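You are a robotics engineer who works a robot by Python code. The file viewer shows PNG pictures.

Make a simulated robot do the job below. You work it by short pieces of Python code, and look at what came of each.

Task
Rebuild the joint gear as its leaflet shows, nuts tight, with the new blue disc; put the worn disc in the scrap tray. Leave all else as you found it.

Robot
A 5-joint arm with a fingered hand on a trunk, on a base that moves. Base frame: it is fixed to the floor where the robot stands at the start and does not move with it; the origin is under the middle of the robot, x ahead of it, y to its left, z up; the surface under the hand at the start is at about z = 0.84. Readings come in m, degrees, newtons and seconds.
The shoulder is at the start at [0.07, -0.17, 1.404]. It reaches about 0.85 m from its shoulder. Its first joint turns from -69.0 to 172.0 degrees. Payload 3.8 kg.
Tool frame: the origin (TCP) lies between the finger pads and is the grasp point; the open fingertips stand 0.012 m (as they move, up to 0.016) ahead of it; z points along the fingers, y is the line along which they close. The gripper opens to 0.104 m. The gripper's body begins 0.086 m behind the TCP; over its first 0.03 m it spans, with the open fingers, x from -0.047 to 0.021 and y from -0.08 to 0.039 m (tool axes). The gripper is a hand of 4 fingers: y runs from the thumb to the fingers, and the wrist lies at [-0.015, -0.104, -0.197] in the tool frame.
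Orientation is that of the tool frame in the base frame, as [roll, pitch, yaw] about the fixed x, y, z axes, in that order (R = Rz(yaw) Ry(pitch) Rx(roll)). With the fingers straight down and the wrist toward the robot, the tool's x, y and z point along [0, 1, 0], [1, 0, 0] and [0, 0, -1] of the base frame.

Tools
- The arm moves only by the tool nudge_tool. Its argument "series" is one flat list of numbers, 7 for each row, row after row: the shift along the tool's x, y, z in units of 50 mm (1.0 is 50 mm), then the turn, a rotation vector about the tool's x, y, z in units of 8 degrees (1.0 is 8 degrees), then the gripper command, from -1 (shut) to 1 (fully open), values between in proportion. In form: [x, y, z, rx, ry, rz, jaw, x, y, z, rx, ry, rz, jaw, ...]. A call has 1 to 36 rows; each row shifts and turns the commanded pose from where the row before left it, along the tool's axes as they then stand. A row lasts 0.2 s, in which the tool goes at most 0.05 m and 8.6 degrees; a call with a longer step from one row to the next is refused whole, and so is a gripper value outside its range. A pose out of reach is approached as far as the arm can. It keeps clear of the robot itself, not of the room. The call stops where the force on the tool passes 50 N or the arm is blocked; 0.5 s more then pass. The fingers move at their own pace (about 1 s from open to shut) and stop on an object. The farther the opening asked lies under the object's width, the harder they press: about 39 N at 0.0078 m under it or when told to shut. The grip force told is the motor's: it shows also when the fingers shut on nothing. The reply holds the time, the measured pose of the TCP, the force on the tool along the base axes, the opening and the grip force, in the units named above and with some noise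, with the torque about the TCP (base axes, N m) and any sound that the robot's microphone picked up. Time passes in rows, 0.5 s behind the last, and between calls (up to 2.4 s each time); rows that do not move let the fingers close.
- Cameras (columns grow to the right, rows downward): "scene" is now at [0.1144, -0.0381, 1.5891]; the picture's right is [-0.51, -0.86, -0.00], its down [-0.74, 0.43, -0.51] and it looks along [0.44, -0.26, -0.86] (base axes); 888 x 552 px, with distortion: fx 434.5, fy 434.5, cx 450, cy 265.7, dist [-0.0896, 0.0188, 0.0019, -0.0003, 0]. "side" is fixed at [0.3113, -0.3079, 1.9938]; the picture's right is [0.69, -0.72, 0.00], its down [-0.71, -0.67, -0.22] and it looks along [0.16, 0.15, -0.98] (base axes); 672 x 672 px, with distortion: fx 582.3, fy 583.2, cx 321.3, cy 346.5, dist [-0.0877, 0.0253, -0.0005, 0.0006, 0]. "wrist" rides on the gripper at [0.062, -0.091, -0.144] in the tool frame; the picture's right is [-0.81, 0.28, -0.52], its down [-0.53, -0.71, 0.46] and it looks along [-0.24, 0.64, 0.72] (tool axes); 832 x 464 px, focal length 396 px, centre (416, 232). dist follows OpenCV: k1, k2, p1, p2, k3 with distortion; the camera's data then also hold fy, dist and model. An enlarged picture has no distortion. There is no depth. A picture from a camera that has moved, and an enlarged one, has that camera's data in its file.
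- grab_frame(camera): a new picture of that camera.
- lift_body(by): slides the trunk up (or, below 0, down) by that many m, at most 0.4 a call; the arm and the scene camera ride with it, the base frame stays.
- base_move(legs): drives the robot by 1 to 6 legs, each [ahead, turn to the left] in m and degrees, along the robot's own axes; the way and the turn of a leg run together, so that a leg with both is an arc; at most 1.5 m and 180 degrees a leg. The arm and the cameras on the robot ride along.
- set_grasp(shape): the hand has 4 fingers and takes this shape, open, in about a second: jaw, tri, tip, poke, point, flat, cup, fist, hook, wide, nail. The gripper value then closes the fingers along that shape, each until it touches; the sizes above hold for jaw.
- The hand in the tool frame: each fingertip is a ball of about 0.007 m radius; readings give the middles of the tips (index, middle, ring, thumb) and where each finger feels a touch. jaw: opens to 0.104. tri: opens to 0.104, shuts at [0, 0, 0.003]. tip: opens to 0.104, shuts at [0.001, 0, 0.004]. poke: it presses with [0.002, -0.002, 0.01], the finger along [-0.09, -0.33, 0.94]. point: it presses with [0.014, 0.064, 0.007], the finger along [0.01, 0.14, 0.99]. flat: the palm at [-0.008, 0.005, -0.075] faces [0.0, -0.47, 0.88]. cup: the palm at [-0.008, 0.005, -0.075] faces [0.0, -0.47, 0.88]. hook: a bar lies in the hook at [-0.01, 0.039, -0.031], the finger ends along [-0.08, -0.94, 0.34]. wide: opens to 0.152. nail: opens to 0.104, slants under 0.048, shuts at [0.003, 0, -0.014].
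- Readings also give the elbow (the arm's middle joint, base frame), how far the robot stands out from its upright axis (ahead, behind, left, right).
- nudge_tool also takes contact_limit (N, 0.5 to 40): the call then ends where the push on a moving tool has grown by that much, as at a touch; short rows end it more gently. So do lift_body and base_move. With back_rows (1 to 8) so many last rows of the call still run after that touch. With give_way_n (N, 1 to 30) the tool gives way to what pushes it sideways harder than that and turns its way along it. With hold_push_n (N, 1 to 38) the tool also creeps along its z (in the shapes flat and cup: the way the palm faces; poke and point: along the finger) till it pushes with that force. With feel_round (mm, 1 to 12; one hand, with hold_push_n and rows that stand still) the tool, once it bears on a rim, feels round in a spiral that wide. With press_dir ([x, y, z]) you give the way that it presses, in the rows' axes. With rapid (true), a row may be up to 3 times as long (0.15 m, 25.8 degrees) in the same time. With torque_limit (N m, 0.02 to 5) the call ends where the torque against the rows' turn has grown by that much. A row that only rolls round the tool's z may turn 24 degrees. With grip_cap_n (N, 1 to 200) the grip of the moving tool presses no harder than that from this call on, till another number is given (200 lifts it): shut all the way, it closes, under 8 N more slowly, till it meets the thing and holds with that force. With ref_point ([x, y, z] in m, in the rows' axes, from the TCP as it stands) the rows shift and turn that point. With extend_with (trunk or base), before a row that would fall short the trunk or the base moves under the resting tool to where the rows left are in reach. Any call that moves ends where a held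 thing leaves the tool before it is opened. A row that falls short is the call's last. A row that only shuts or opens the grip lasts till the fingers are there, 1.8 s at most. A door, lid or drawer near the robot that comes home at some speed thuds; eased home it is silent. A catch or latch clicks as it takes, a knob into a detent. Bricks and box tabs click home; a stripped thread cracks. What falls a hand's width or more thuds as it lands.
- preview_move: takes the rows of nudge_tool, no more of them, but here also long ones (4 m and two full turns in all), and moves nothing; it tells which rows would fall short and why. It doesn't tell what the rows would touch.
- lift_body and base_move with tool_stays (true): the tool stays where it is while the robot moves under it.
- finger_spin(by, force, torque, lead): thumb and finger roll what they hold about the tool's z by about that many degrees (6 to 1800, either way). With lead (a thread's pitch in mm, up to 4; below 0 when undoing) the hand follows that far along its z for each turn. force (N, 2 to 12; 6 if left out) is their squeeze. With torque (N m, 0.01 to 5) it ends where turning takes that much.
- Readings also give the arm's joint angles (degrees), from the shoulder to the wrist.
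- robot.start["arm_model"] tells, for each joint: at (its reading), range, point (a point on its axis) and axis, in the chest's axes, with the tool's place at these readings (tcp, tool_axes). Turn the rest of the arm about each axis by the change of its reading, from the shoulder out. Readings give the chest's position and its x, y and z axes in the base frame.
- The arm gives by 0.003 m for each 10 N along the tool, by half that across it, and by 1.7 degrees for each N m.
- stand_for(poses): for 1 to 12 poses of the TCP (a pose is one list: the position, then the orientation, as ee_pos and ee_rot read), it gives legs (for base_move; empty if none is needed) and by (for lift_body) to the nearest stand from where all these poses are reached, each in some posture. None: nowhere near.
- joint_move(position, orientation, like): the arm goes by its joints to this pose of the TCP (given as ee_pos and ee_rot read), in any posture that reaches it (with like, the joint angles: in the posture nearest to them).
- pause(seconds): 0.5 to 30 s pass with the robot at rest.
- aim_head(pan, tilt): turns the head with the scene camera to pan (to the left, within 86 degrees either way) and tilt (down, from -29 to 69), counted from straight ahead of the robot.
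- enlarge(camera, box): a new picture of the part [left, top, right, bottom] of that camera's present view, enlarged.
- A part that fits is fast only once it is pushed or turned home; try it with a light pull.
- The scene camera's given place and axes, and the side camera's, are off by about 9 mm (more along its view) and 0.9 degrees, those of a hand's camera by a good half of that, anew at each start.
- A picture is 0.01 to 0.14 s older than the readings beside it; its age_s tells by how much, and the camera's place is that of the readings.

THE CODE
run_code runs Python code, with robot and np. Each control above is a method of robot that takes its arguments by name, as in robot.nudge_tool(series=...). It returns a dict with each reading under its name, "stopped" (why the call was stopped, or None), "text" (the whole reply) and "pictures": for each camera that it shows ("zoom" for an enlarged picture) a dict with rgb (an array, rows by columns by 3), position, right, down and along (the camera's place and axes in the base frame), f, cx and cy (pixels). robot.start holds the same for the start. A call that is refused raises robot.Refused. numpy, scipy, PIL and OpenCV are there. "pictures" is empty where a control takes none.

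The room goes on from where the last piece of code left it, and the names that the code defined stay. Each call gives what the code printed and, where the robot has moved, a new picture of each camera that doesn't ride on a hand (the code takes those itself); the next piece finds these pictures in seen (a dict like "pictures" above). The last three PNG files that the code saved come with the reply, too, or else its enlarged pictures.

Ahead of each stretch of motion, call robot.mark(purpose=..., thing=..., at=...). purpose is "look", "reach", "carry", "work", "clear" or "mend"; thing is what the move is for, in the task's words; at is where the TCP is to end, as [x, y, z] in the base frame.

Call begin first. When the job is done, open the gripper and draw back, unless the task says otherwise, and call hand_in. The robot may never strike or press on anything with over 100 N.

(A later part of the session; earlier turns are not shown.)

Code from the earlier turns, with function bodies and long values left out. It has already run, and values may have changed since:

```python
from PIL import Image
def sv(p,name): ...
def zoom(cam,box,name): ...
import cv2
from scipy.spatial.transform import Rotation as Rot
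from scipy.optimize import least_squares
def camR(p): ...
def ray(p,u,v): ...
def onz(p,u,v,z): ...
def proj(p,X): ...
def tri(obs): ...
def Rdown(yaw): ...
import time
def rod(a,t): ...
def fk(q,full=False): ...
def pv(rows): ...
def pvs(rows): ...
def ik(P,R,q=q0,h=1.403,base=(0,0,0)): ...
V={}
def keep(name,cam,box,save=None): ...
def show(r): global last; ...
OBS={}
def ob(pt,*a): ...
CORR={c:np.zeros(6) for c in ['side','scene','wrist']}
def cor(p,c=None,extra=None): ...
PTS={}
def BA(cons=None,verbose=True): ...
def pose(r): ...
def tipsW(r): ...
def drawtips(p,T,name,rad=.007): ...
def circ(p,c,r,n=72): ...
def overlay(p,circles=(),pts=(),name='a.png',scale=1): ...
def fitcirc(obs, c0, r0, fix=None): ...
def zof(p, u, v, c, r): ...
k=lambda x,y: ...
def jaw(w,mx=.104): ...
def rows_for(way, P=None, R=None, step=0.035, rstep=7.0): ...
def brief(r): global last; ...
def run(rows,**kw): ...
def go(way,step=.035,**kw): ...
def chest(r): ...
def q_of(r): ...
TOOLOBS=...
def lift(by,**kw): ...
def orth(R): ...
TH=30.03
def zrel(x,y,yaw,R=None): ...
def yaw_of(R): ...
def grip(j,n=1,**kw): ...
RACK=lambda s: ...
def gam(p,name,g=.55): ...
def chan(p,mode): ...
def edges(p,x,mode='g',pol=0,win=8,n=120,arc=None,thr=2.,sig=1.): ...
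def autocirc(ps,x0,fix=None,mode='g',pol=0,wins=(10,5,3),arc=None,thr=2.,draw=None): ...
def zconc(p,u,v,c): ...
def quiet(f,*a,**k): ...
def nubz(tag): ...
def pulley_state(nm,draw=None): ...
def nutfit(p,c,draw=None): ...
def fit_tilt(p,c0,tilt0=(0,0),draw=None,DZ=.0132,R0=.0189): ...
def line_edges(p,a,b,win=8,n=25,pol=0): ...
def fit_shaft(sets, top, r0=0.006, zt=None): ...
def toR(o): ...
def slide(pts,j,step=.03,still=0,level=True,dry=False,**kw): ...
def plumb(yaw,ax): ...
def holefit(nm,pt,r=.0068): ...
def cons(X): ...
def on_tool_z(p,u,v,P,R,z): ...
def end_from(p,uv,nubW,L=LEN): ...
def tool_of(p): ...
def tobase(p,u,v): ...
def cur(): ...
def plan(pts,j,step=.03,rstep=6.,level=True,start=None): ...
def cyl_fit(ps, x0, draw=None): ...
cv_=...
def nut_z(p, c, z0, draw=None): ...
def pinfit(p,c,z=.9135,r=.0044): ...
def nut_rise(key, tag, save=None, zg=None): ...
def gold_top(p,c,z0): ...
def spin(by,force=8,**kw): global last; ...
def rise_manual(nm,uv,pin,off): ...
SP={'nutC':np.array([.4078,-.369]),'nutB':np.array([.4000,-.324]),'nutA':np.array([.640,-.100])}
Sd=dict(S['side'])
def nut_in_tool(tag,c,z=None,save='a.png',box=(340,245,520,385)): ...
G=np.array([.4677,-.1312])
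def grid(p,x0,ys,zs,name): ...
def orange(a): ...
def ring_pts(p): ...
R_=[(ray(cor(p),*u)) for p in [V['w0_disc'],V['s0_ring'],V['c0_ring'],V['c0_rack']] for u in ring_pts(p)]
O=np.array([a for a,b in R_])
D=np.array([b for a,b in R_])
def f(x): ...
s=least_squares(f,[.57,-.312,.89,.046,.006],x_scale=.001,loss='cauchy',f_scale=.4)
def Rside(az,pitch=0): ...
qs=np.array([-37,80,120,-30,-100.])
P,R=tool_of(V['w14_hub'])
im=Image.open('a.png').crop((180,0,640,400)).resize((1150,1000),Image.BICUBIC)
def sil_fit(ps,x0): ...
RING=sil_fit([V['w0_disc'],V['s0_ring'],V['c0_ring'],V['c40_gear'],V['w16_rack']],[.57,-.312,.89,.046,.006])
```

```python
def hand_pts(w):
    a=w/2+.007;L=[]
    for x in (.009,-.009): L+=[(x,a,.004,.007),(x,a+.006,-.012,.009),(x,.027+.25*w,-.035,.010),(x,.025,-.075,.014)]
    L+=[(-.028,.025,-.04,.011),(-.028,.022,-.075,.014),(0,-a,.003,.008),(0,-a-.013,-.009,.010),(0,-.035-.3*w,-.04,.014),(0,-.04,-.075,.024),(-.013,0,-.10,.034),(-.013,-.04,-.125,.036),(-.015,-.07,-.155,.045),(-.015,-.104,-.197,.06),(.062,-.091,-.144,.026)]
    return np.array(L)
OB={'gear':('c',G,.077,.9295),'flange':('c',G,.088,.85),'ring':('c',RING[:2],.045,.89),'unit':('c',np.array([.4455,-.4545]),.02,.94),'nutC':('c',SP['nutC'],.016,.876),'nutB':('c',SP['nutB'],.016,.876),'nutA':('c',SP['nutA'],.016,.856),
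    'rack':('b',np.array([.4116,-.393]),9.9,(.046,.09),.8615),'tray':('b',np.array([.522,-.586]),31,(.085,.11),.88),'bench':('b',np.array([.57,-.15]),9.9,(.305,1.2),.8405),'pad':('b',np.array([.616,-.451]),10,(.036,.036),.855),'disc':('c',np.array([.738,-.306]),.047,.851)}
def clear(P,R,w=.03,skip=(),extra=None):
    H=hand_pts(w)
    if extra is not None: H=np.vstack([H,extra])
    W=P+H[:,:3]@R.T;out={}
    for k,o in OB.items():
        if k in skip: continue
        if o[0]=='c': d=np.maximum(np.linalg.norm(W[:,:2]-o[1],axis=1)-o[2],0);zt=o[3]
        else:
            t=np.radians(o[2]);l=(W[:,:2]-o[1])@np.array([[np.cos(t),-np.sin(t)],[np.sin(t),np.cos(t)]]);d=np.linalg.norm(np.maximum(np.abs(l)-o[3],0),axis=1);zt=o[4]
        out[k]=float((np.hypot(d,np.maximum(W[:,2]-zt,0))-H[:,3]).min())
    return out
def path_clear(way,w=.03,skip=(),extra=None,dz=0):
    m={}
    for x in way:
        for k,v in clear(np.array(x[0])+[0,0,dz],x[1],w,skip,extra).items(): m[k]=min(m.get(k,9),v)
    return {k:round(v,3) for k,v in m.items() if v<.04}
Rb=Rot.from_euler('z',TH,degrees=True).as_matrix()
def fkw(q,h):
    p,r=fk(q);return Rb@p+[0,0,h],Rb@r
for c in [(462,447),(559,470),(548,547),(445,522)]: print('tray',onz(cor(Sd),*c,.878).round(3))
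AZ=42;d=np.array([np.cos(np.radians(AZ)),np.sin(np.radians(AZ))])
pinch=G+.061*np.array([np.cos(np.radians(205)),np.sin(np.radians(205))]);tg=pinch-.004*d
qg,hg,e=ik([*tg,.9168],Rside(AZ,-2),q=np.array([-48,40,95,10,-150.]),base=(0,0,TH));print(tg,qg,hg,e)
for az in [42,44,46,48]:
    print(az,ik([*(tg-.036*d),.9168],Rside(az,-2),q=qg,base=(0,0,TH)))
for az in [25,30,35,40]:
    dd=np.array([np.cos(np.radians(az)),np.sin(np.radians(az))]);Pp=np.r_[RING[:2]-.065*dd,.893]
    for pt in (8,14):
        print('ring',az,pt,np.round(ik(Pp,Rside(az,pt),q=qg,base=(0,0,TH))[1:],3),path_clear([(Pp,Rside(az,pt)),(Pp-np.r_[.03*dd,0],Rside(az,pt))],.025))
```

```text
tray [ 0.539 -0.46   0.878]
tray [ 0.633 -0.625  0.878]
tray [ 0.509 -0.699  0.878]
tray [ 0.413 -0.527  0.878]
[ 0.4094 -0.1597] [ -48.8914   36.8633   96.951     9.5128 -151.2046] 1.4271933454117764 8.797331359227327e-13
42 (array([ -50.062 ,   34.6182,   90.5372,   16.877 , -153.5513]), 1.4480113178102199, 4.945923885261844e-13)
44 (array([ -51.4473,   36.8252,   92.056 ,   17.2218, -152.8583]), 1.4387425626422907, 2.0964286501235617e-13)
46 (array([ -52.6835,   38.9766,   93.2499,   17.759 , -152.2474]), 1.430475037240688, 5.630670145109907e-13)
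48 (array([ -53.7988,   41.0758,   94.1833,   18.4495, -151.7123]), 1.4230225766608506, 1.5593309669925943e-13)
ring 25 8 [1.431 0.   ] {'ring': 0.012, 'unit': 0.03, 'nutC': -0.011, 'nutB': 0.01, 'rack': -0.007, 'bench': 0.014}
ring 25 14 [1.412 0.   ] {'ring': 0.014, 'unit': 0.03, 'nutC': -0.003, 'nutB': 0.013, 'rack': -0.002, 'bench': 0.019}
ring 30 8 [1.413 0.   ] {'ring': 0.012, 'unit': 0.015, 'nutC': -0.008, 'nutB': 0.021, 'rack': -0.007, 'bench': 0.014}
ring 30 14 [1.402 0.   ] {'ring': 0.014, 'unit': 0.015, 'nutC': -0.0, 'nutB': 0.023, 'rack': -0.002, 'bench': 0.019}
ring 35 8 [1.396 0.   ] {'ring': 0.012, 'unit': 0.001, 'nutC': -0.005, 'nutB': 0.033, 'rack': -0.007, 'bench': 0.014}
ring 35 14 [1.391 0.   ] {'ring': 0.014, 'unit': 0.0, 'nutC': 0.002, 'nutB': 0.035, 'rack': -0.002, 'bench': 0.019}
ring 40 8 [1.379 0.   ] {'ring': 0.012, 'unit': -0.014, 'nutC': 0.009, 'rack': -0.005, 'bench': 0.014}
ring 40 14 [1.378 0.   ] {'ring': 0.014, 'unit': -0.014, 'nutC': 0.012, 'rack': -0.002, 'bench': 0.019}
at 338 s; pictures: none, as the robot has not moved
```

```python
OB['tray']=('b',np.array([.5235,-.578]),29,(.074,.098),.88)
tp=tg-.036*d;Rp=Rside(47,-2)
qp,hp,e=ik([*tp,.9168],Rp,q=qg,base=(0,0,TH));print(qp,hp)
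def jpath(qa,qb,h,fun=None,n=400):
    ts=np.linspace(0,1,n);W=[fkw(qa+(qb-qa)*(t if fun is None else fun(t)),h) for t in ts]
    c=np.r_[0,np.cumsum([max(np.linalg.norm(W[i+1][0]-W[i][0])/.04,np.degrees(Rot.from_matrix(W[i][1].T@W[i+1][1]).magnitude())/8.0) for i in range(n-1)])]
    m=int(np.ceil(c[-1]));return [W[min(n-1,int(np.searchsorted(c,c[-1]*k/m)))] for k in range(m+1)]
qa=q_of(last)
W=jpath(qa,qp,1.48);print(len(W),np.array([w[0] for w in W]).round(3).tolist());print(path_clear(W,.03))
rows=rows_for([(w[0],w[1],0,.049) for w in W[1:]],W[0][0],W[0][1],rstep=8.5);print(len(rows),pvs(rows))
```

```text
[ -53.2548   40.0325   93.7458   18.0871 -151.9707] 1.4266569365802313
24 [[0.47, -0.133, 1.051], [0.47, -0.143, 1.044], [0.471, -0.152, 1.037], [0.471, -0.16, 1.031], [0.472, -0.168, 1.025], [0.473, -0.175, 1.019], [0.473, -0.182, 1.014], [0.474, -0.188, 1.009], [0.474, -0.193, 1.004], [0.473, -0.197, 1.0], [0.472, -0.201, 0.997], [0.471, -0.203, 0.994], [0.468, -0.205, 0.991], [0.465, -0.206, 0.988], [0.462, -0.207, 0.986], [0.456, -0.206, 0.985], [0.451, -0.205, 0.983], [0.444, -0.204, 0.981], [0.436, -0.202, 0.98], [0.427, -0.199, 0.978], [0.417, -0.196, 0.977], [0.406, -0.192, 0.975], [0.395, -0.188, 0.973], [0.383, -0.184, 0.97]]
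{'gear': 0.016}
23 None
at 338 s; pictures: scene, side
```

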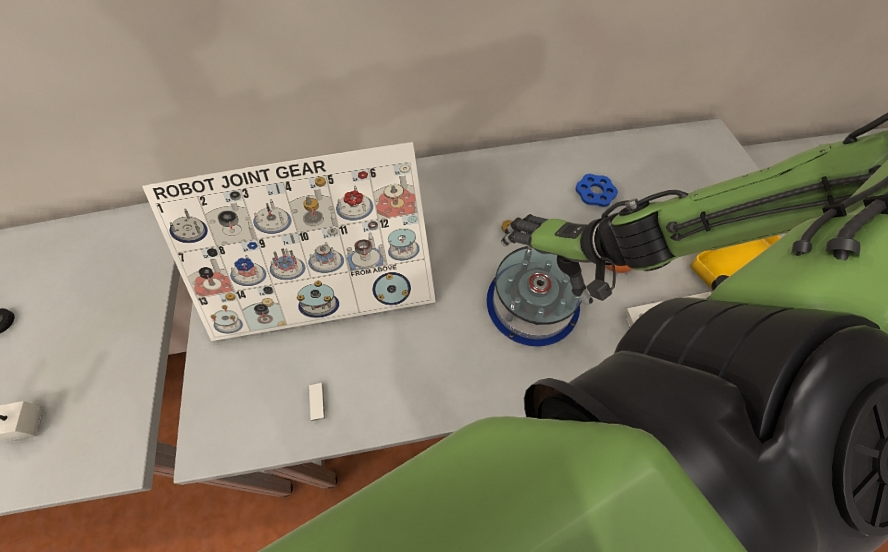

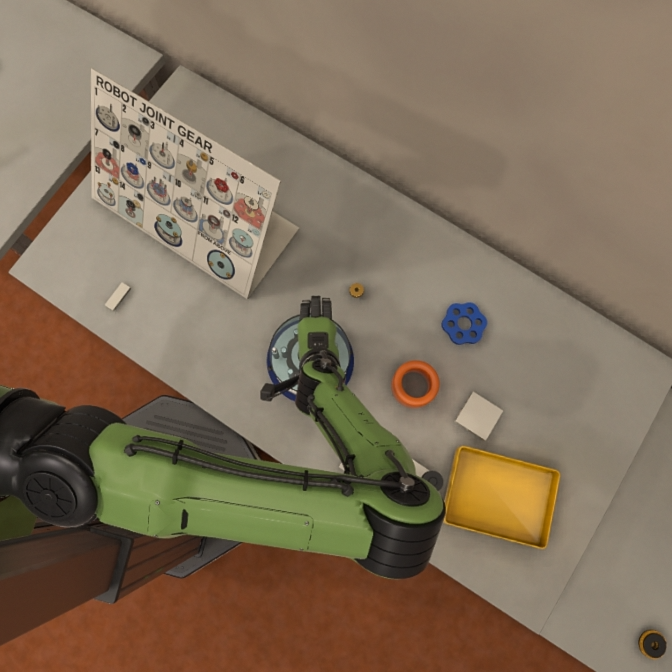

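```python
robot.mark(purpose='reach',thing='cover, by its edge',at=[tg[0],tg[1],0.917])
lift(1.481-last['chest position'][2])
brief(robot.set_grasp(shape='tri'))
W=jpath(q_of(last),qp,1.481)
rows=rows_for([(w[0],w[1],jaw(.030),.049) for w in W[1:]],W[0][0],W[0][1],rstep=8.5)
run(rows+[[0,0,0,0,0,0,jaw(.030)]])
P,R=cur();print(P,W[-1][0],np.degrees(Rot.from_matrix(R@Rp.T).as_rotvec()))
keep('w42_all','wrist',[0,0,832,464],'a.png')
```

```text
clock: 339.9 | ee_pos: [0.471, -0.1347, 1.0513] | ee_rot: [-179.9, 0.1, 135.0] | wrist_force: [0.2, 0.0, -0.3] | moment: [-0.01, -0.01, -0.01] | finger_gap: 0.1521 | grasp_force: 0.1 | fingertips: [[0.0057, 0.0819, -0.0152], [-0.0112, 0.0836, -0.013], [-0.0276, 0.0828, -0.0175], [-0.0005, -0.0833, -0.0153]] | joint angles: [-53.9, 90.9, 0.0, 120.2, 0.0, -21.4, 78.7] | chest position: [0.0004, -0.0003, 1.4812]
clock: 340.8 | ee_pos: [0.4703, -0.1337, 1.053] | ee_rot: [-179.9, 0.2, 135.0] | wrist_force: [-0.8, -0.1, -0.7] | moment: [0.02, 0.01, 0.01] | finger_gap: 0.0964 | grasp_force: 0.0 | fingertips: [[0.0084, 0.0601, 0.0024], [-0.0084, 0.0605, 0.0029], [-0.0252, -0.0057, -0.0519], [0.001, -0.0592, 0.0005]] | joint angles: [-53.8, 90.9, 0.0, 120.2, 0.0, -21.5, 78.8] | chest position: [0.0002, 0.0002, 1.4812]
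clock: 346.4 | ee_pos: [0.3825, -0.1838, 0.9717] | ee_rot: [-88.0, -0.1, -43.1] | wrist_force: [0.5, 0.0, 0.3] | moment: [-0.01, -0.01, -0.01] | finger_gap: 0.0315 | grasp_force: 0.0 | fingertips: [[0.0081, 0.0218, 0.0042], [-0.0084, 0.0219, 0.0033], [-0.0256, -0.006, -0.0553], [-0.0001, -0.0232, 0.0025]] | joint angles: [-53.2, 39.8, 0.0, 93.9, 0.0, 17.8, -152.1] | joints allow a turn about the tool's z of: [0.0, 0.0] | chest position: [-0.0003, 0.0005, 1.482]
[ 0.3842 -0.1833  0.9715] [ 0.3827 -0.1837  0.9711] [-0.0218 -0.0008 -0.0819]
at 346 s; pictures: scene, side, a.png
```

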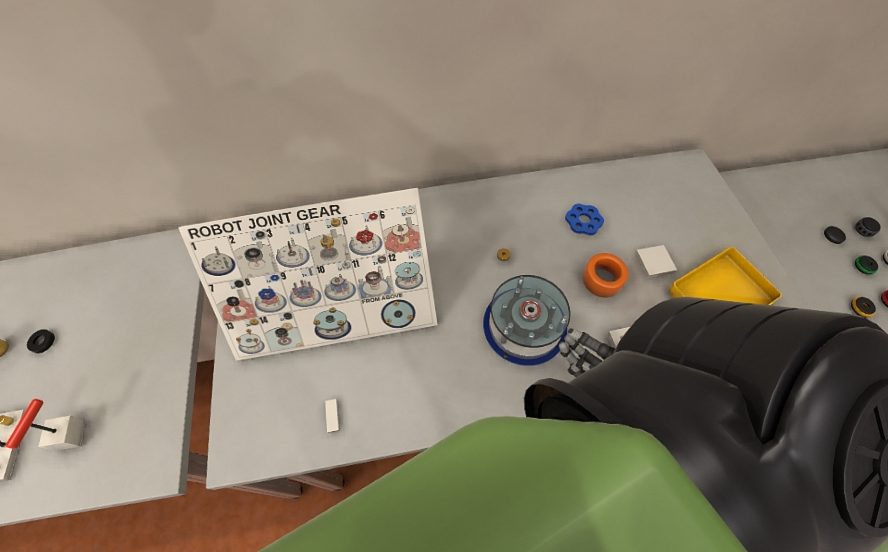

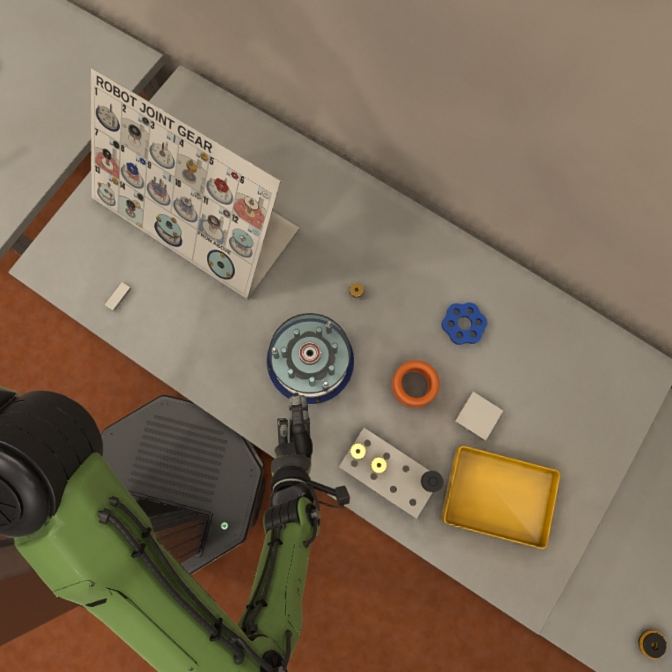

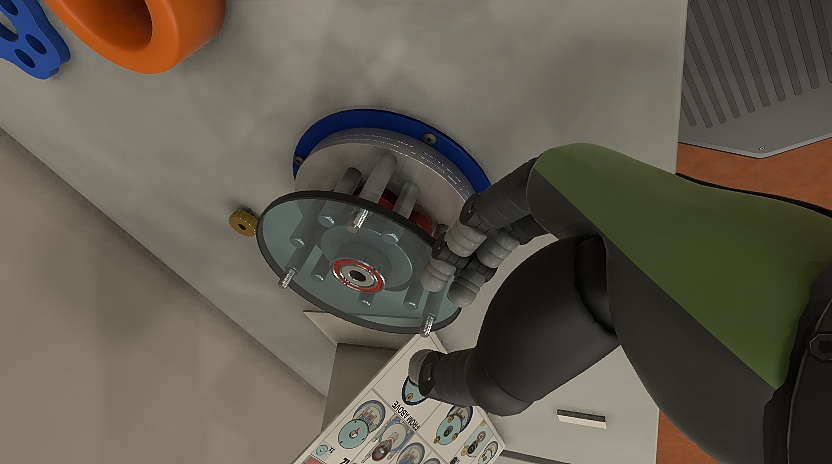

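```python
keep('w42_gear','wrist',[230,95,520,345]);keep('s42_gear','side',[255,300,367,412])
overlay(V['w42_gear'],[(cv_[:3],cv_[3]),(cv_[:3]-[0,0,cv_[4]],cv_[3])],[PTS['scrS'],*[PTS['nut'+n]-[0,0,.005] for n in 'ABC']],name='a.png',scale=1.5)
lift(.9168-.9715)
P,R=cur();print(P)
keep('w43_gear','wrist',[230,170,520,420]);overlay(V['w43_gear'],[(cv_[:3],cv_[3]),(cv_[:3]-[0,0,cv_[4]],cv_[3])],[PTS['scrS'],*[PTS['nut'+n]-[0,0,.005] for n in 'ABC']],name='b.png',scale=1.5)
keep('c43_gear','scene',[480,240,640,380],'c.png')
```

```text
clock: 347.7 | ee_pos: [0.383, -0.1838, 0.9154] | ee_rot: [-87.9, 0.2, -43.2] | wrist_force: [-0.6, -0.1, 0.9] | moment: [0.05, 0.01, 0.02] | finger_gap: 0.0315 | grasp_force: 0.1 | fingertips: [[0.0081, 0.0218, 0.0042], [-0.0084, 0.0219, 0.0033], [-0.0256, -0.006, -0.0553], [-0.0001, -0.0232, 0.0025]] | joint angles: [-53.3, 40.0, 0.0, 94.0, 0.0, 17.8, -151.8] | chest position: [-0.001, -0.0, 1.4262]
[ 0.3847 -0.1838  0.9173]
at 348 s; pictures: scene, side, a.png, b.png, c.png
```

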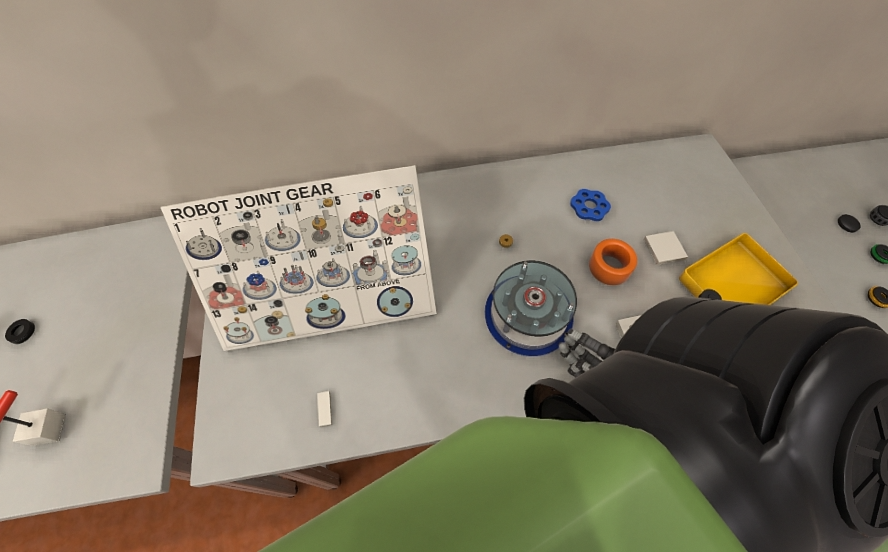

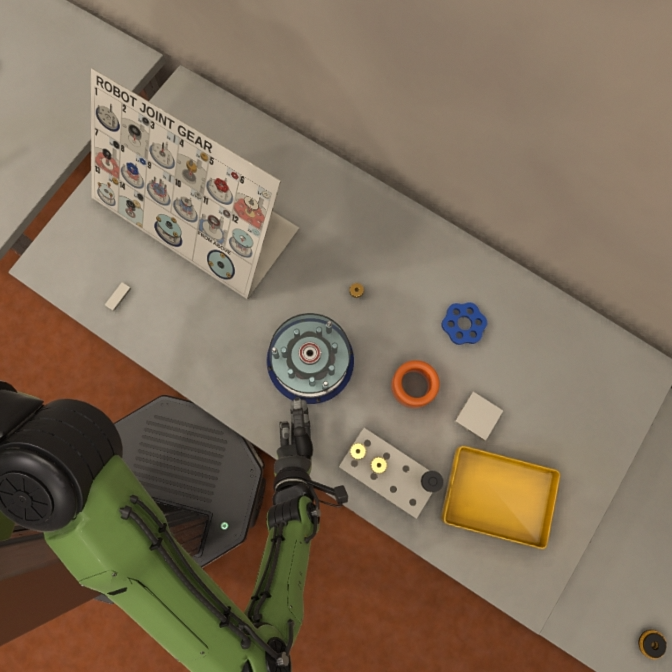

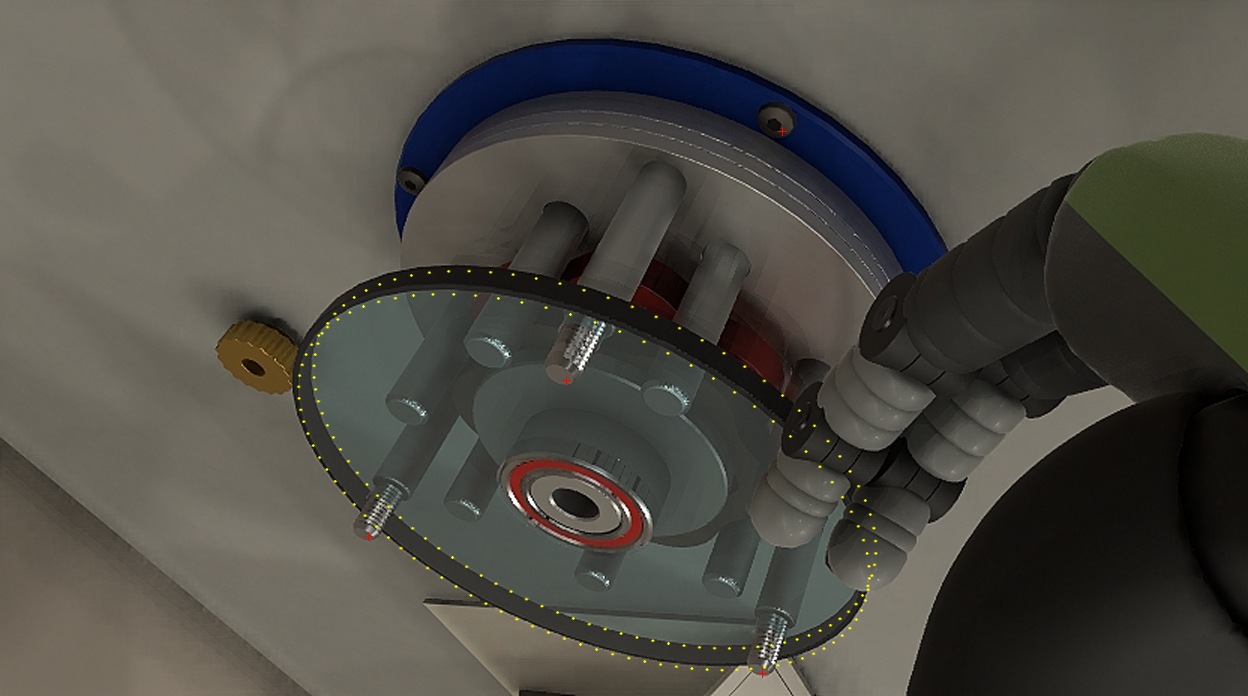

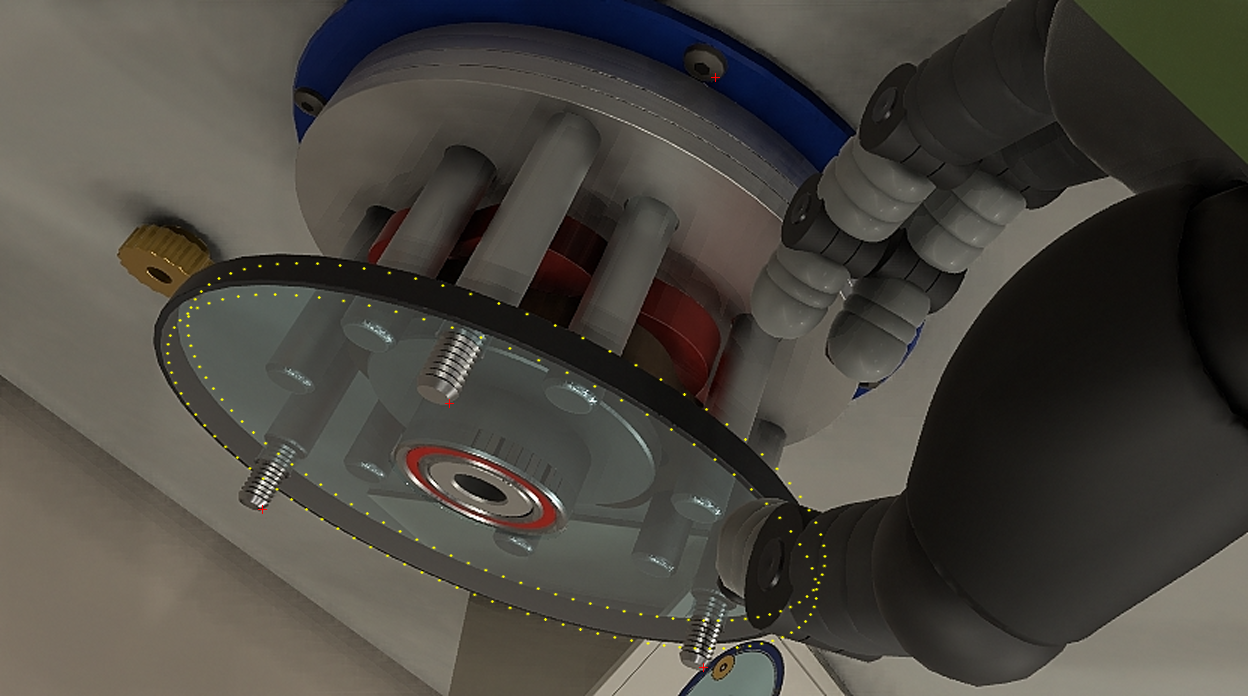

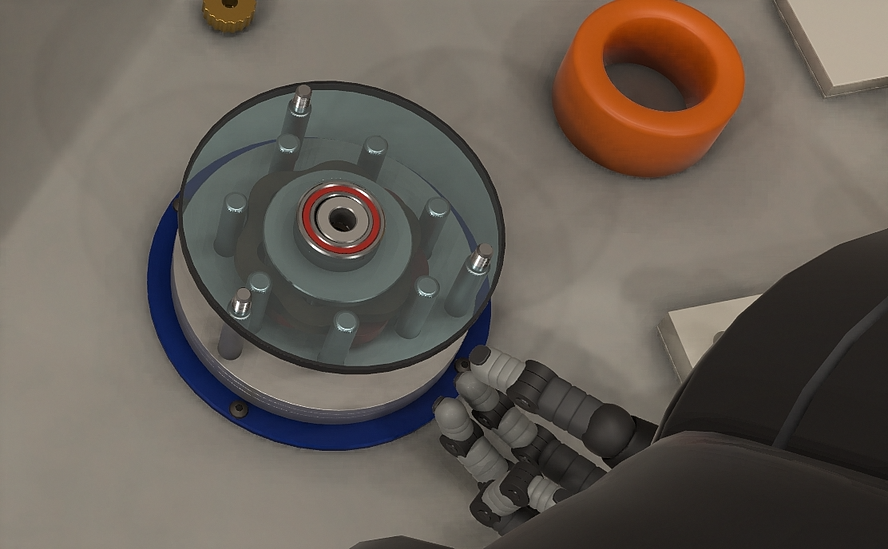

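```python
s_=lambda u,v:((u+.5)/1.5-.5,(v+.5)/1.5-.5)
ob('scrS',('w42_gear',*s_(774,123)),('w43_gear',*s_(702,68)),('c40_gear',611,418));ob('scrW',('c43_gear',239,408),('c40_gear',318,470))
ob('studA',('w42_gear',*s_(364,530)),('w43_gear',*s_(250,502)),('c43_gear',303,91),('c40_gear',403,55))
ob('studB',('w42_gear',*s_(759,666)),('w43_gear',*s_(694,659)),('c43_gear',242,295),('c40_gear',329,292),('s40_gear',115,294))
ob('studC',('w42_gear',*s_(560,371)),('w43_gear',*s_(434,393)),('c43_gear',484,250),('c40_gear',651,240),('w27_stud',333,231))
ob('scrS',('w27_stud',80,412),('w20_nut',68,424))
def addnut(nm,k_):
    x=nutfit(V[nm],PTS[k_]);u=proj(cor(V[nm]),x[:3])[0];ob(k_,(nm,*u))
for n in 'ABC': addnut('w20_gear','nut'+n)
addnut('w21_nut','nutC');addnut('w30_nut','nutB');addnut('w31_nut','nutB');addnut('w36_nut','nutA');addnut('w37_nut','nutA')
for n in 'ABC': PTS['stud'+n]=PTS['nut'+n]-[0,0,.005]
cons0=cons
def cons(X):
    r=cons0(X)
    for n in 'ABC': r+=list((X['stud'+n]-X['nut'+n])[:2]/.0002)
    return r+[(X['studA'][2]-X['studB'][2])/.0002,(X['studA'][2]-X['studC'][2])/.0002]
import inspect
def BA2(verbose=True):
    names=list(OBS);X0=[PTS[n] for n in names]
    grp=sorted({v.split('_')[0] for n in names for v,_,_ in OBS[n] if V[v]['cam']!='side'});cams=['side','scene','wrist']
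    sig={'side':np.r_[.006,.006,.012,[.010]*3],'scene':np.r_[.006,.006,.012,[.010]*3],'wrist':np.r_[.005,.005,.007,[.007]*3]}
    byv={}
    for i,n in enumerate(names):
        for v,u,w in OBS[n]: byv.setdefault(v,[]).append((i,u,w))
    def un(x): return {c:x[6*i:6*i+6] for i,c in enumerate(cams)},{g:x[18+6*i:24+6*i] for i,g in enumerate(grp)},x[18+6*len(grp):].reshape(-1,3)
    def f(x,det=False):
        C,E,XA=un(x);res=[];dd={}
        for v,l in byv.items():
            l=np.array(l);e=proj(cor(V[v],C[V[v]['cam']],E.get(v.split('_')[0])),XA[l[:,0].astype(int)])-l[:,1:];res+=list(e.ravel())
            if det: dd.update({(names[int(i)],v):ee for i,ee in zip(l[:,0],e)})
        for v,u,w,W_,s in TOOLOBS:
            e=proj(cor(V[v],C[V[v]['cam']]),W_)[0]-[u,w];res+=list(e/s/1.5)
        for c in cams: res+=list(C[c]/sig[c])
        for g in grp: res+=list(E[g]/np.r_[[.0007]*3,[.0012]*3])
        res+=list(cons(dict(zip(names,XA))));return dd if det else np.array(res)
    s=least_squares(f,np.r_[np.concatenate([CORR[c] for c in cams]),np.zeros(6*len(grp)),np.ravel(X0)],x_scale=.001,loss='soft_l1',f_scale=2.,max_nfev=25)
    C,E,XA=un(s.x);CORR.update(C);PTS.update(dict(zip(names,XA)));Cs,_,Xs=un(np.sqrt(np.diag(np.linalg.inv(s.jac.T@s.jac))))
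    print('cost',s.cost)
    for c in cams: print(c,(C[c][:3]*1000).round(1),np.degrees(C[c][3:]).round(2),'sd',(Cs[c][:3]*1000).round(1),np.degrees(Cs[c][3:]).round(2))
    for i,n in enumerate(names):
        if n[:2] not in('dh',) : print(n,XA[i],(Xs[i]*1000).round(1))
    print({k:e.round(1) for k,e in f(s.x,True).items() if np.abs(e).max()>2});print({k:(v[:3]*1000).round(1) for k,v in E.items() if k[0]=='w'})
t0=time.time();BA2();print(time.time()-t0)
```

```text
cost 49.57316194521148
side [ 2.3 -0.4  4.9] [0.28 0.   0.11] sd [3.1 3.2 2.2] [0.17 0.16 0.11]
scene [ -1.4   1.2 -19.6] [ 0.4  -0.05  0.99] sd [1.6 1.5 1.6] [0.11 0.12 0.11]
wrist [-7.9 -6.8 -5.4] [ 0.43 -0.62  0.81] sd [0.5 0.5 1. ] [0.09 0.09 0.1 ]
nutA [ 0.5349 -0.1197  0.9335] [0.7 0.5 0.8]
nutB [ 0.4262 -0.0798  0.9335] [0.6 0.5 0.8]
nutC [ 0.4461 -0.1939  0.9336] [0.6 0.4 0.8]
shaft [ 0.4692 -0.1312  0.9386] [0.6 0.5 0.8]
scrW [ 0.402  -0.084   0.8477] [0.6 0.5 0.8]
scrS [ 0.4218 -0.198   0.8477] [0.6 0.5 0.8]
dc [ 0.7403 -0.3065  0.8498] [1.2 0.8 1.1]
r1 [ 0.4246 -0.3249  0.8604] [0.7 0.6 0.9]
r2 [ 0.4321 -0.3681  0.8605] [0.8 0.6 0.9]
r3 [ 0.4396 -0.4113  0.8604] [0.8 0.7 0.9]
r5 [ 0.3794 -0.3328  0.8605] [0.7 0.6 0.9]
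r6 [ 0.3869 -0.376   0.8605] [0.7 0.6 0.9]
rc [ 0.4422 -0.2998  0.8604] [0.7 0.6 0.9]
r4 [ 0.4471 -0.4545  0.8604] [0.9 0.7 0.9]
r7 [ 0.3945 -0.4192  0.8604] [0.8 0.7 0.9]
r8 [ 0.402  -0.4624  0.8604] [0.8 0.8 0.9]
studA [ 0.5349 -0.1197  0.9275] [0.7 0.5 0.8]
studB [ 0.4263 -0.0797  0.9274] [0.6 0.5 0.8]
studC [ 0.446  -0.1939  0.9275] [0.6 0.5 0.8]
{}
{'w0': array([-0.7,  0.5,  0.7]), 'w1': array([-0.5,  1. ,  0.8]), 'w16': array([ 0.7, -0.8, -0. ]), 'w2': array([ 0.2, -0.2, -0.8]), 'w20': array([ 0.5,  0.6, -0.1]), 'w21': array([ 0.1,  0.9, -0. ]), 'w27': array([-0.2, -0.1,  0.4]), 'w3': array([ 0.3, -0.6,  0.1]), 'w30': array([0.7, 0. , 0.5]), 'w31': array([-0.7, -0.3, -0.6]), 'w36': array([ 0. , -0.1, -0. ]), 'w37': array([-0.2, -1.1, -0.2]), 'w42': array([ 0.1,  0. , -0. ]), 'w43': array([-0.5,  0.7, -0.6])}
29.015779972076416
at 348 s; pictures: none, as the robot has not moved
```

```python
G=np.array([.4691,-.1312]);ZC=.9196
RING[:3]+=[.0015,-.0006,-.0009]
pinch=G+.061*np.array([np.cos(np.radians(205)),np.sin(np.radians(205))]);tg=pinch-.004*d
rows,way=plan([(*tg,Rside(42,-2))],jaw(.03),step=.012);print([w[0][2].round(4) for w in way])
slide([(*tg,Rside(42,-2))],jaw(.03),step=.012,contact_limit=4)
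P,R=cur();print(P)
keep('w44_gear','wrist',[230,170,520,420],'a.png');keep('c44_gear','scene',[500,280,600,370],'b.png')
```

```text
[np.float64(0.917), np.float64(0.9169), np.float64(0.9171)]
clock: 349.6 | ee_pos: [0.4094, -0.159, 0.9155] | ee_rot: [-88.0, 0.2, -47.7] | wrist_force: [0.0, 0.2, 0.1] | moment: [0.01, 0.04, -0.02] | finger_gap: 0.0315 | grasp_force: 0.0 | fingertips: [[0.0081, 0.0218, 0.0042], [-0.0084, 0.0219, 0.0033], [-0.0256, -0.006, -0.0553], [-0.0001, -0.0232, 0.0025]] | joint angles: [-49.2, 37.3, 0.0, 97.5, 0.0, 9.3, -150.9] | joints allow a turn about the tool's z of: [0.0, 0.0] | chest position: [0.0003, 0.0, 1.4232]
   aim [ 0.4108 -0.1597  0.9171] miss mm [-1.4  0.7 -1.6] deg [0.15 0.13 0.3 ]
[ 0.4096 -0.159   0.9148]
at 350 s; pictures: scene, side, a.png, b.png
```

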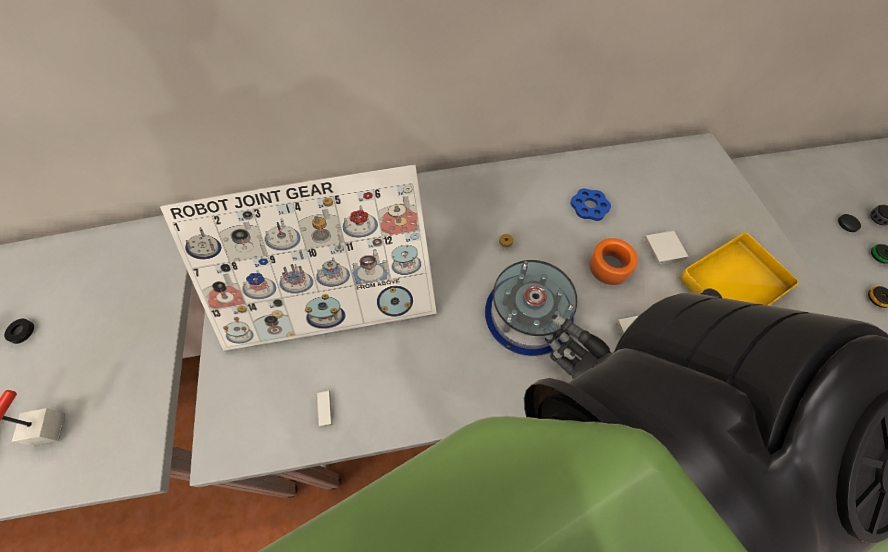

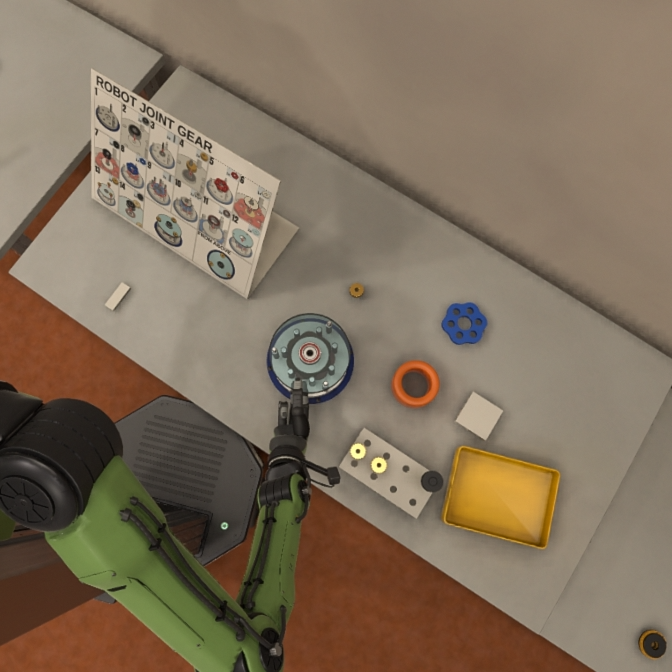

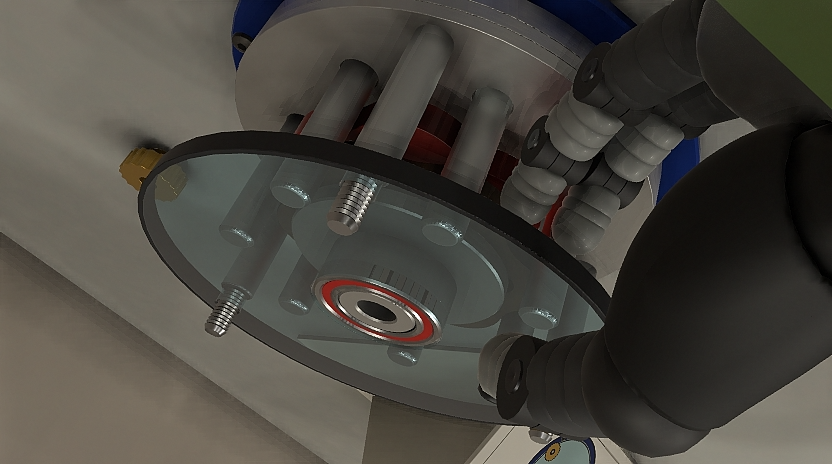

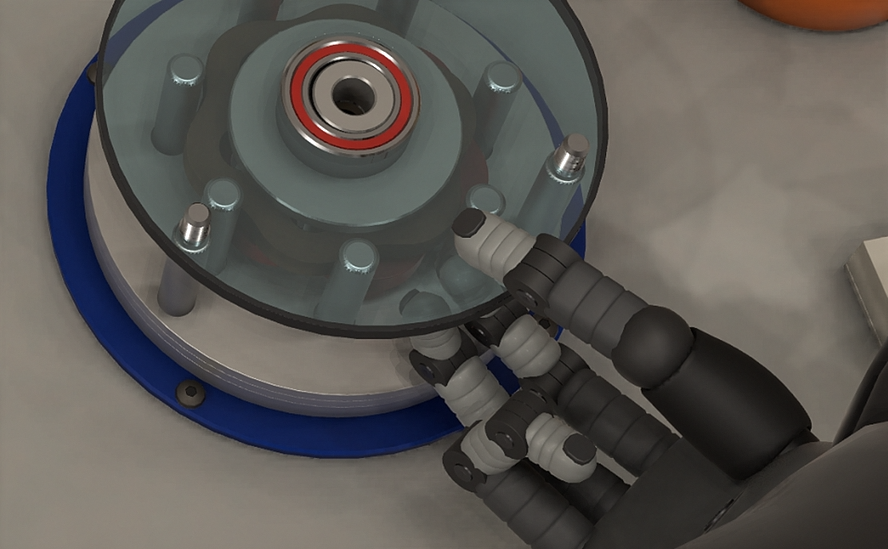

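```python
grip(-1,2,grip_cap_n=36)
robot.mark(purpose='carry',thing='cover',at=[0.516,-0.347,0.893])
lift(.012,contact_limit=10)
keep('w45_gear','wrist',[230,170,520,420],'a.png');keep('c45_gear','scene',[480,240,620,370],'b.png')
```

```text
clock: 351.9 | ee_pos: [0.4094, -0.1593, 0.9153] | ee_rot: [-88.3, 0.2, -47.8] | wrist_force: [-0.4, 0.6, 0.0] | mean force: [-0.03, -0.09, -0.02] | moment: [-0.05, 0.08, -0.01] | finger_gap: 0.0009 | grasp_force: 35.9 | fingertips: [[0.0082, 0.006, 0.0039], [-0.0088, 0.0061, 0.0029], [-0.0251, -0.0074, -0.0605], [0.0004, -0.0083, 0.0024]] | touch: [[0.0087, 0.0023, 0.003], [-0.0091, 0.0023, 0.0033], -, [0.0005, -0.004, 0.0019]] | joint angles: [-49.3, 37.3, 0.0, 97.6, 0.0, 9.1, -150.9] | joints allow a turn about the tool's z of: [0.0, 0.0] | chest position: [0.0005, -0.0001, 1.4232]
clock: 353.4 | ee_pos: [0.4094, -0.1594, 0.9269] | ee_rot: [-88.1, -0.1, -48.0] | wrist_force: [0.3, -0.4, -1.9] | moment: [-0.04, 0.06, -0.01] | finger_gap: 0.0006 | grasp_force: 36.3 | fingertips: [[0.0082, 0.006, 0.0039], [-0.0087, 0.0066, 0.003], [-0.0251, -0.0038, -0.0646], [0.0004, -0.0083, 0.0024]] | touch: [[0.0094, 0.0024, 0.0043], [-0.0091, 0.0016, 0.0033], -, [0.0011, -0.0038, 0.0021]] | joint angles: [-49.0, 36.8, 0.0, 97.3, 0.0, 9.3, -151.5] | chest position: [0.0009, -0.0015, 1.4387]
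at 353 s; pictures: scene, side, a.png, b.png
```

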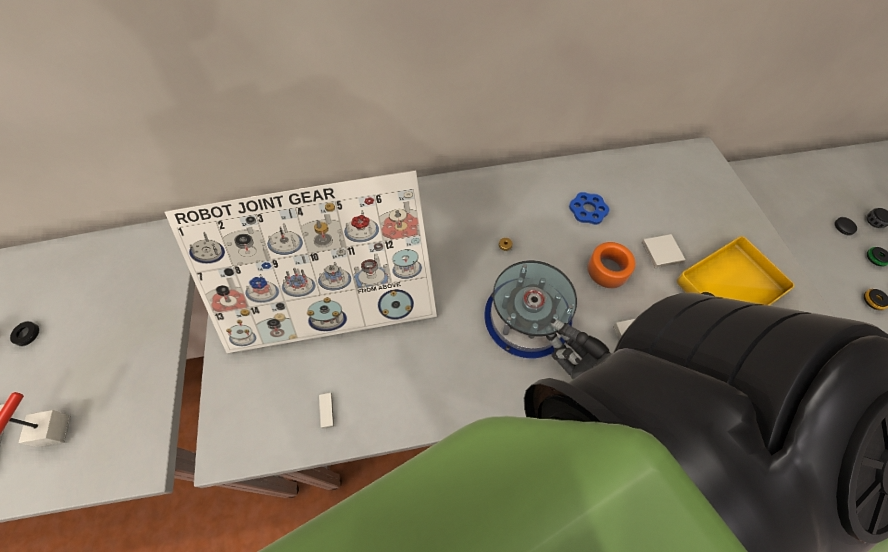

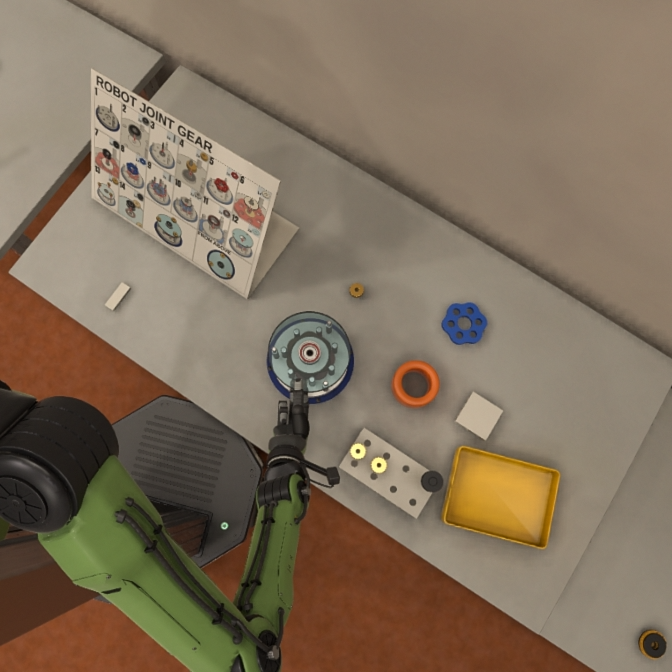

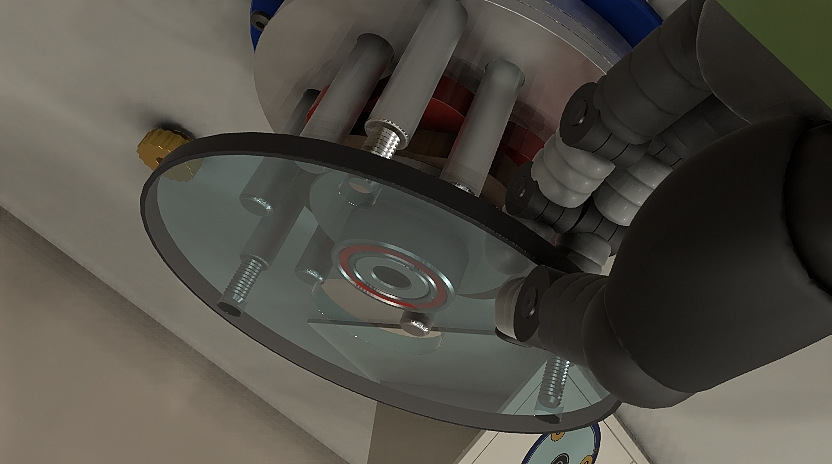

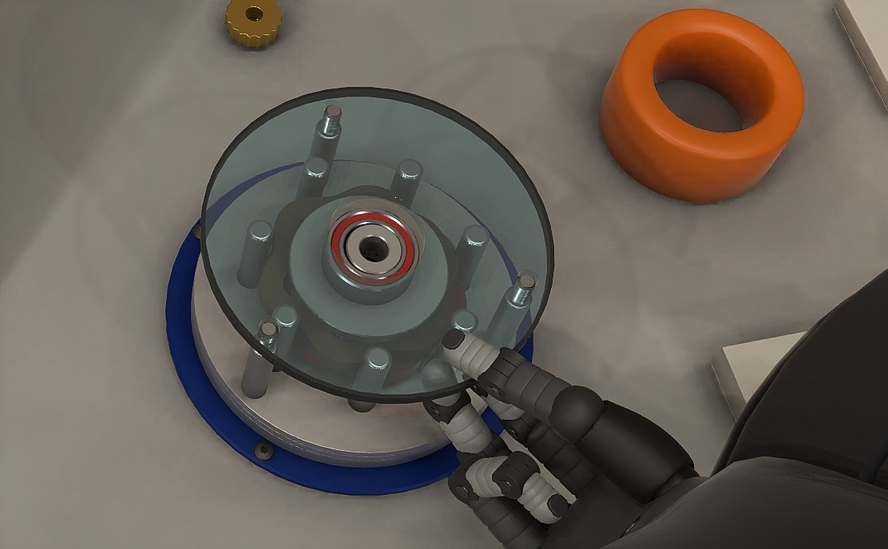

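```python
lift(1.483-last['chest position'][2])
P,R=cur();cov_t=R.T@(np.r_[G,P[2]+.001]-P);print('cover centre in tool',cov_t)
OB['ring']=('c',RING[:2],.045,.889);OB['gear']=('c',G,.077,.928)
def ringpose(az,pt):
    R0=Rside(az,-2);return np.r_[RING[:2]-(R0@cov_t)[:2],.888+.0037],Rside(az,pt)
for az in (26,29,32):
  for pt in (10,14,18):
    Pp,Rr=ringpose(az,pt);dd=Rr[:,2].copy();dd[2]=0
    print(az,pt,Pp,round(ik(Pp,Rr,q=q_of(last),base=(0,0,TH))[1],3),path_clear([(Pp,Rr)],.028),path_clear([(Pp-dd*.025+[0,0,.008],Rr)],.028))
Pp,Rr=ringpose(29,14)
path=[(.452,-.245,Rside(40,0)),(.492,-.315,Rside(33,6)),(Pp[0],Pp[1],Rr)]
rows,way=plan(path,-1)
a=np.radians(np.arange(0,360,15));plate=np.c_[cov_t[0]+.074*np.cos(a),0*a+cov_t[1]+.0026*np.sin(a),cov_t[2]+.074*np.sin(a),0*a+.004]
print([w[0][2].round(3) for w in way],path_clear(way,.005,extra=plate),pvs(rows))
```

```text
clock: 354.6 | ee_pos: [0.409, -0.1596, 0.9725] | ee_rot: [-88.1, 0.0, -47.6] | wrist_force: [0.2, -0.8, -2.1] | moment: [0.01, 0.04, 0.01] | finger_gap: 0.0006 | grasp_force: 36.0 | fingertips: [[0.0082, 0.006, 0.0039], [-0.0087, 0.0066, 0.003], [-0.0249, -0.0035, -0.0657], [0.0004, -0.0083, 0.0024]] | touch: [[0.009, 0.0013, 0.0037], [-0.0096, 0.0012, 0.003], -, [0.0012, -0.0038, 0.0021]] | joint angles: [-49.2, 37.2, 0.0, 97.4, 0.0, 9.3, -151.2] | chest position: [0.0012, -0.0007, 1.4802]
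cover centre in tool [0.0164 0.0011 0.0627]
26 10 [ 0.5085 -0.3287  0.8917] 1.422 {'ring': 0.011, 'nutC': -0.001, 'nutB': 0.001, 'rack': 0.005, 'bench': 0.014} {'ring': 0.035, 'nutC': -0.002, 'nutB': 0.003, 'rack': 0.001, 'bench': 0.022}
26 14 [ 0.5085 -0.3287  0.8917] 1.41 {'ring': 0.012, 'nutC': 0.002, 'nutB': 0.004, 'rack': 0.007, 'bench': 0.017} {'ring': 0.036, 'nutC': 0.004, 'nutB': 0.008, 'rack': 0.004, 'bench': 0.025}
26 18 [ 0.5085 -0.3287  0.8917] 1.399 {'ring': 0.014, 'nutC': 0.006, 'nutB': 0.008, 'rack': 0.008, 'bench': 0.02} {'ring': 0.037, 'nutC': 0.009, 'nutB': 0.012, 'rack': 0.007, 'bench': 0.028}
29 10 [ 0.5093 -0.332   0.8917] 1.414 {'ring': 0.011, 'unit': 0.034, 'nutC': -0.001, 'nutB': 0.006, 'rack': 0.005, 'bench': 0.014} {'ring': 0.035, 'unit': 0.034, 'nutC': -0.002, 'nutB': 0.009, 'rack': 0.001, 'bench': 0.022}
29 14 [ 0.5093 -0.332   0.8917] 1.405 {'ring': 0.012, 'unit': 0.036, 'nutC': 0.002, 'nutB': 0.009, 'rack': 0.007, 'bench': 0.017} {'ring': 0.036, 'unit': 0.034, 'nutC': 0.004, 'nutB': 0.013, 'rack': 0.004, 'bench': 0.025}
29 18 [ 0.5093 -0.332   0.8917] 1.397 {'ring': 0.014, 'unit': 0.037, 'nutC': 0.006, 'nutB': 0.012, 'rack': 0.009, 'bench': 0.02} {'ring': 0.037, 'unit': 0.034, 'nutC': 0.009, 'nutB': 0.015, 'rack': 0.007, 'bench': 0.028}
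32 10 [ 0.5102 -0.3353  0.8917] 1.406 {'ring': 0.011, 'unit': 0.025, 'nutC': -0.001, 'nutB': 0.012, 'rack': 0.005, 'bench': 0.014} {'ring': 0.035, 'unit': 0.026, 'nutC': -0.002, 'nutB': 0.017, 'rack': 0.001, 'bench': 0.022}
32 14 [ 0.5102 -0.3353  0.8917] 1.399 {'ring': 0.012, 'unit': 0.028, 'nutC': 0.002, 'nutB': 0.014, 'rack': 0.007, 'bench': 0.017} {'ring': 0.036, 'unit': 0.026, 'nutC': 0.004, 'nutB': 0.018, 'rack': 0.004, 'bench': 0.025}
32 18 [ 0.5102 -0.3353  0.8917] 1.393 {'ring': 0.014, 'unit': 0.029, 'nutC': 0.007, 'nutB': 0.017, 'rack': 0.009, 'bench': 0.02} {'ring': 0.037, 'unit': 0.026, 'nutC': 0.009, 'nutB': 0.019, 'rack': 0.007, 'bench': 0.028}
[np.float64(0.964), np.float64(0.958), np.float64(0.954), np.float64(0.952), np.float64(0.949), np.float64(0.948), np.float64(0.951), np.float64(0.959), np.float64(0.968)] {'gear': 0.01, 'nutB': 0.036} None
at 355 s; pictures: scene, side
```

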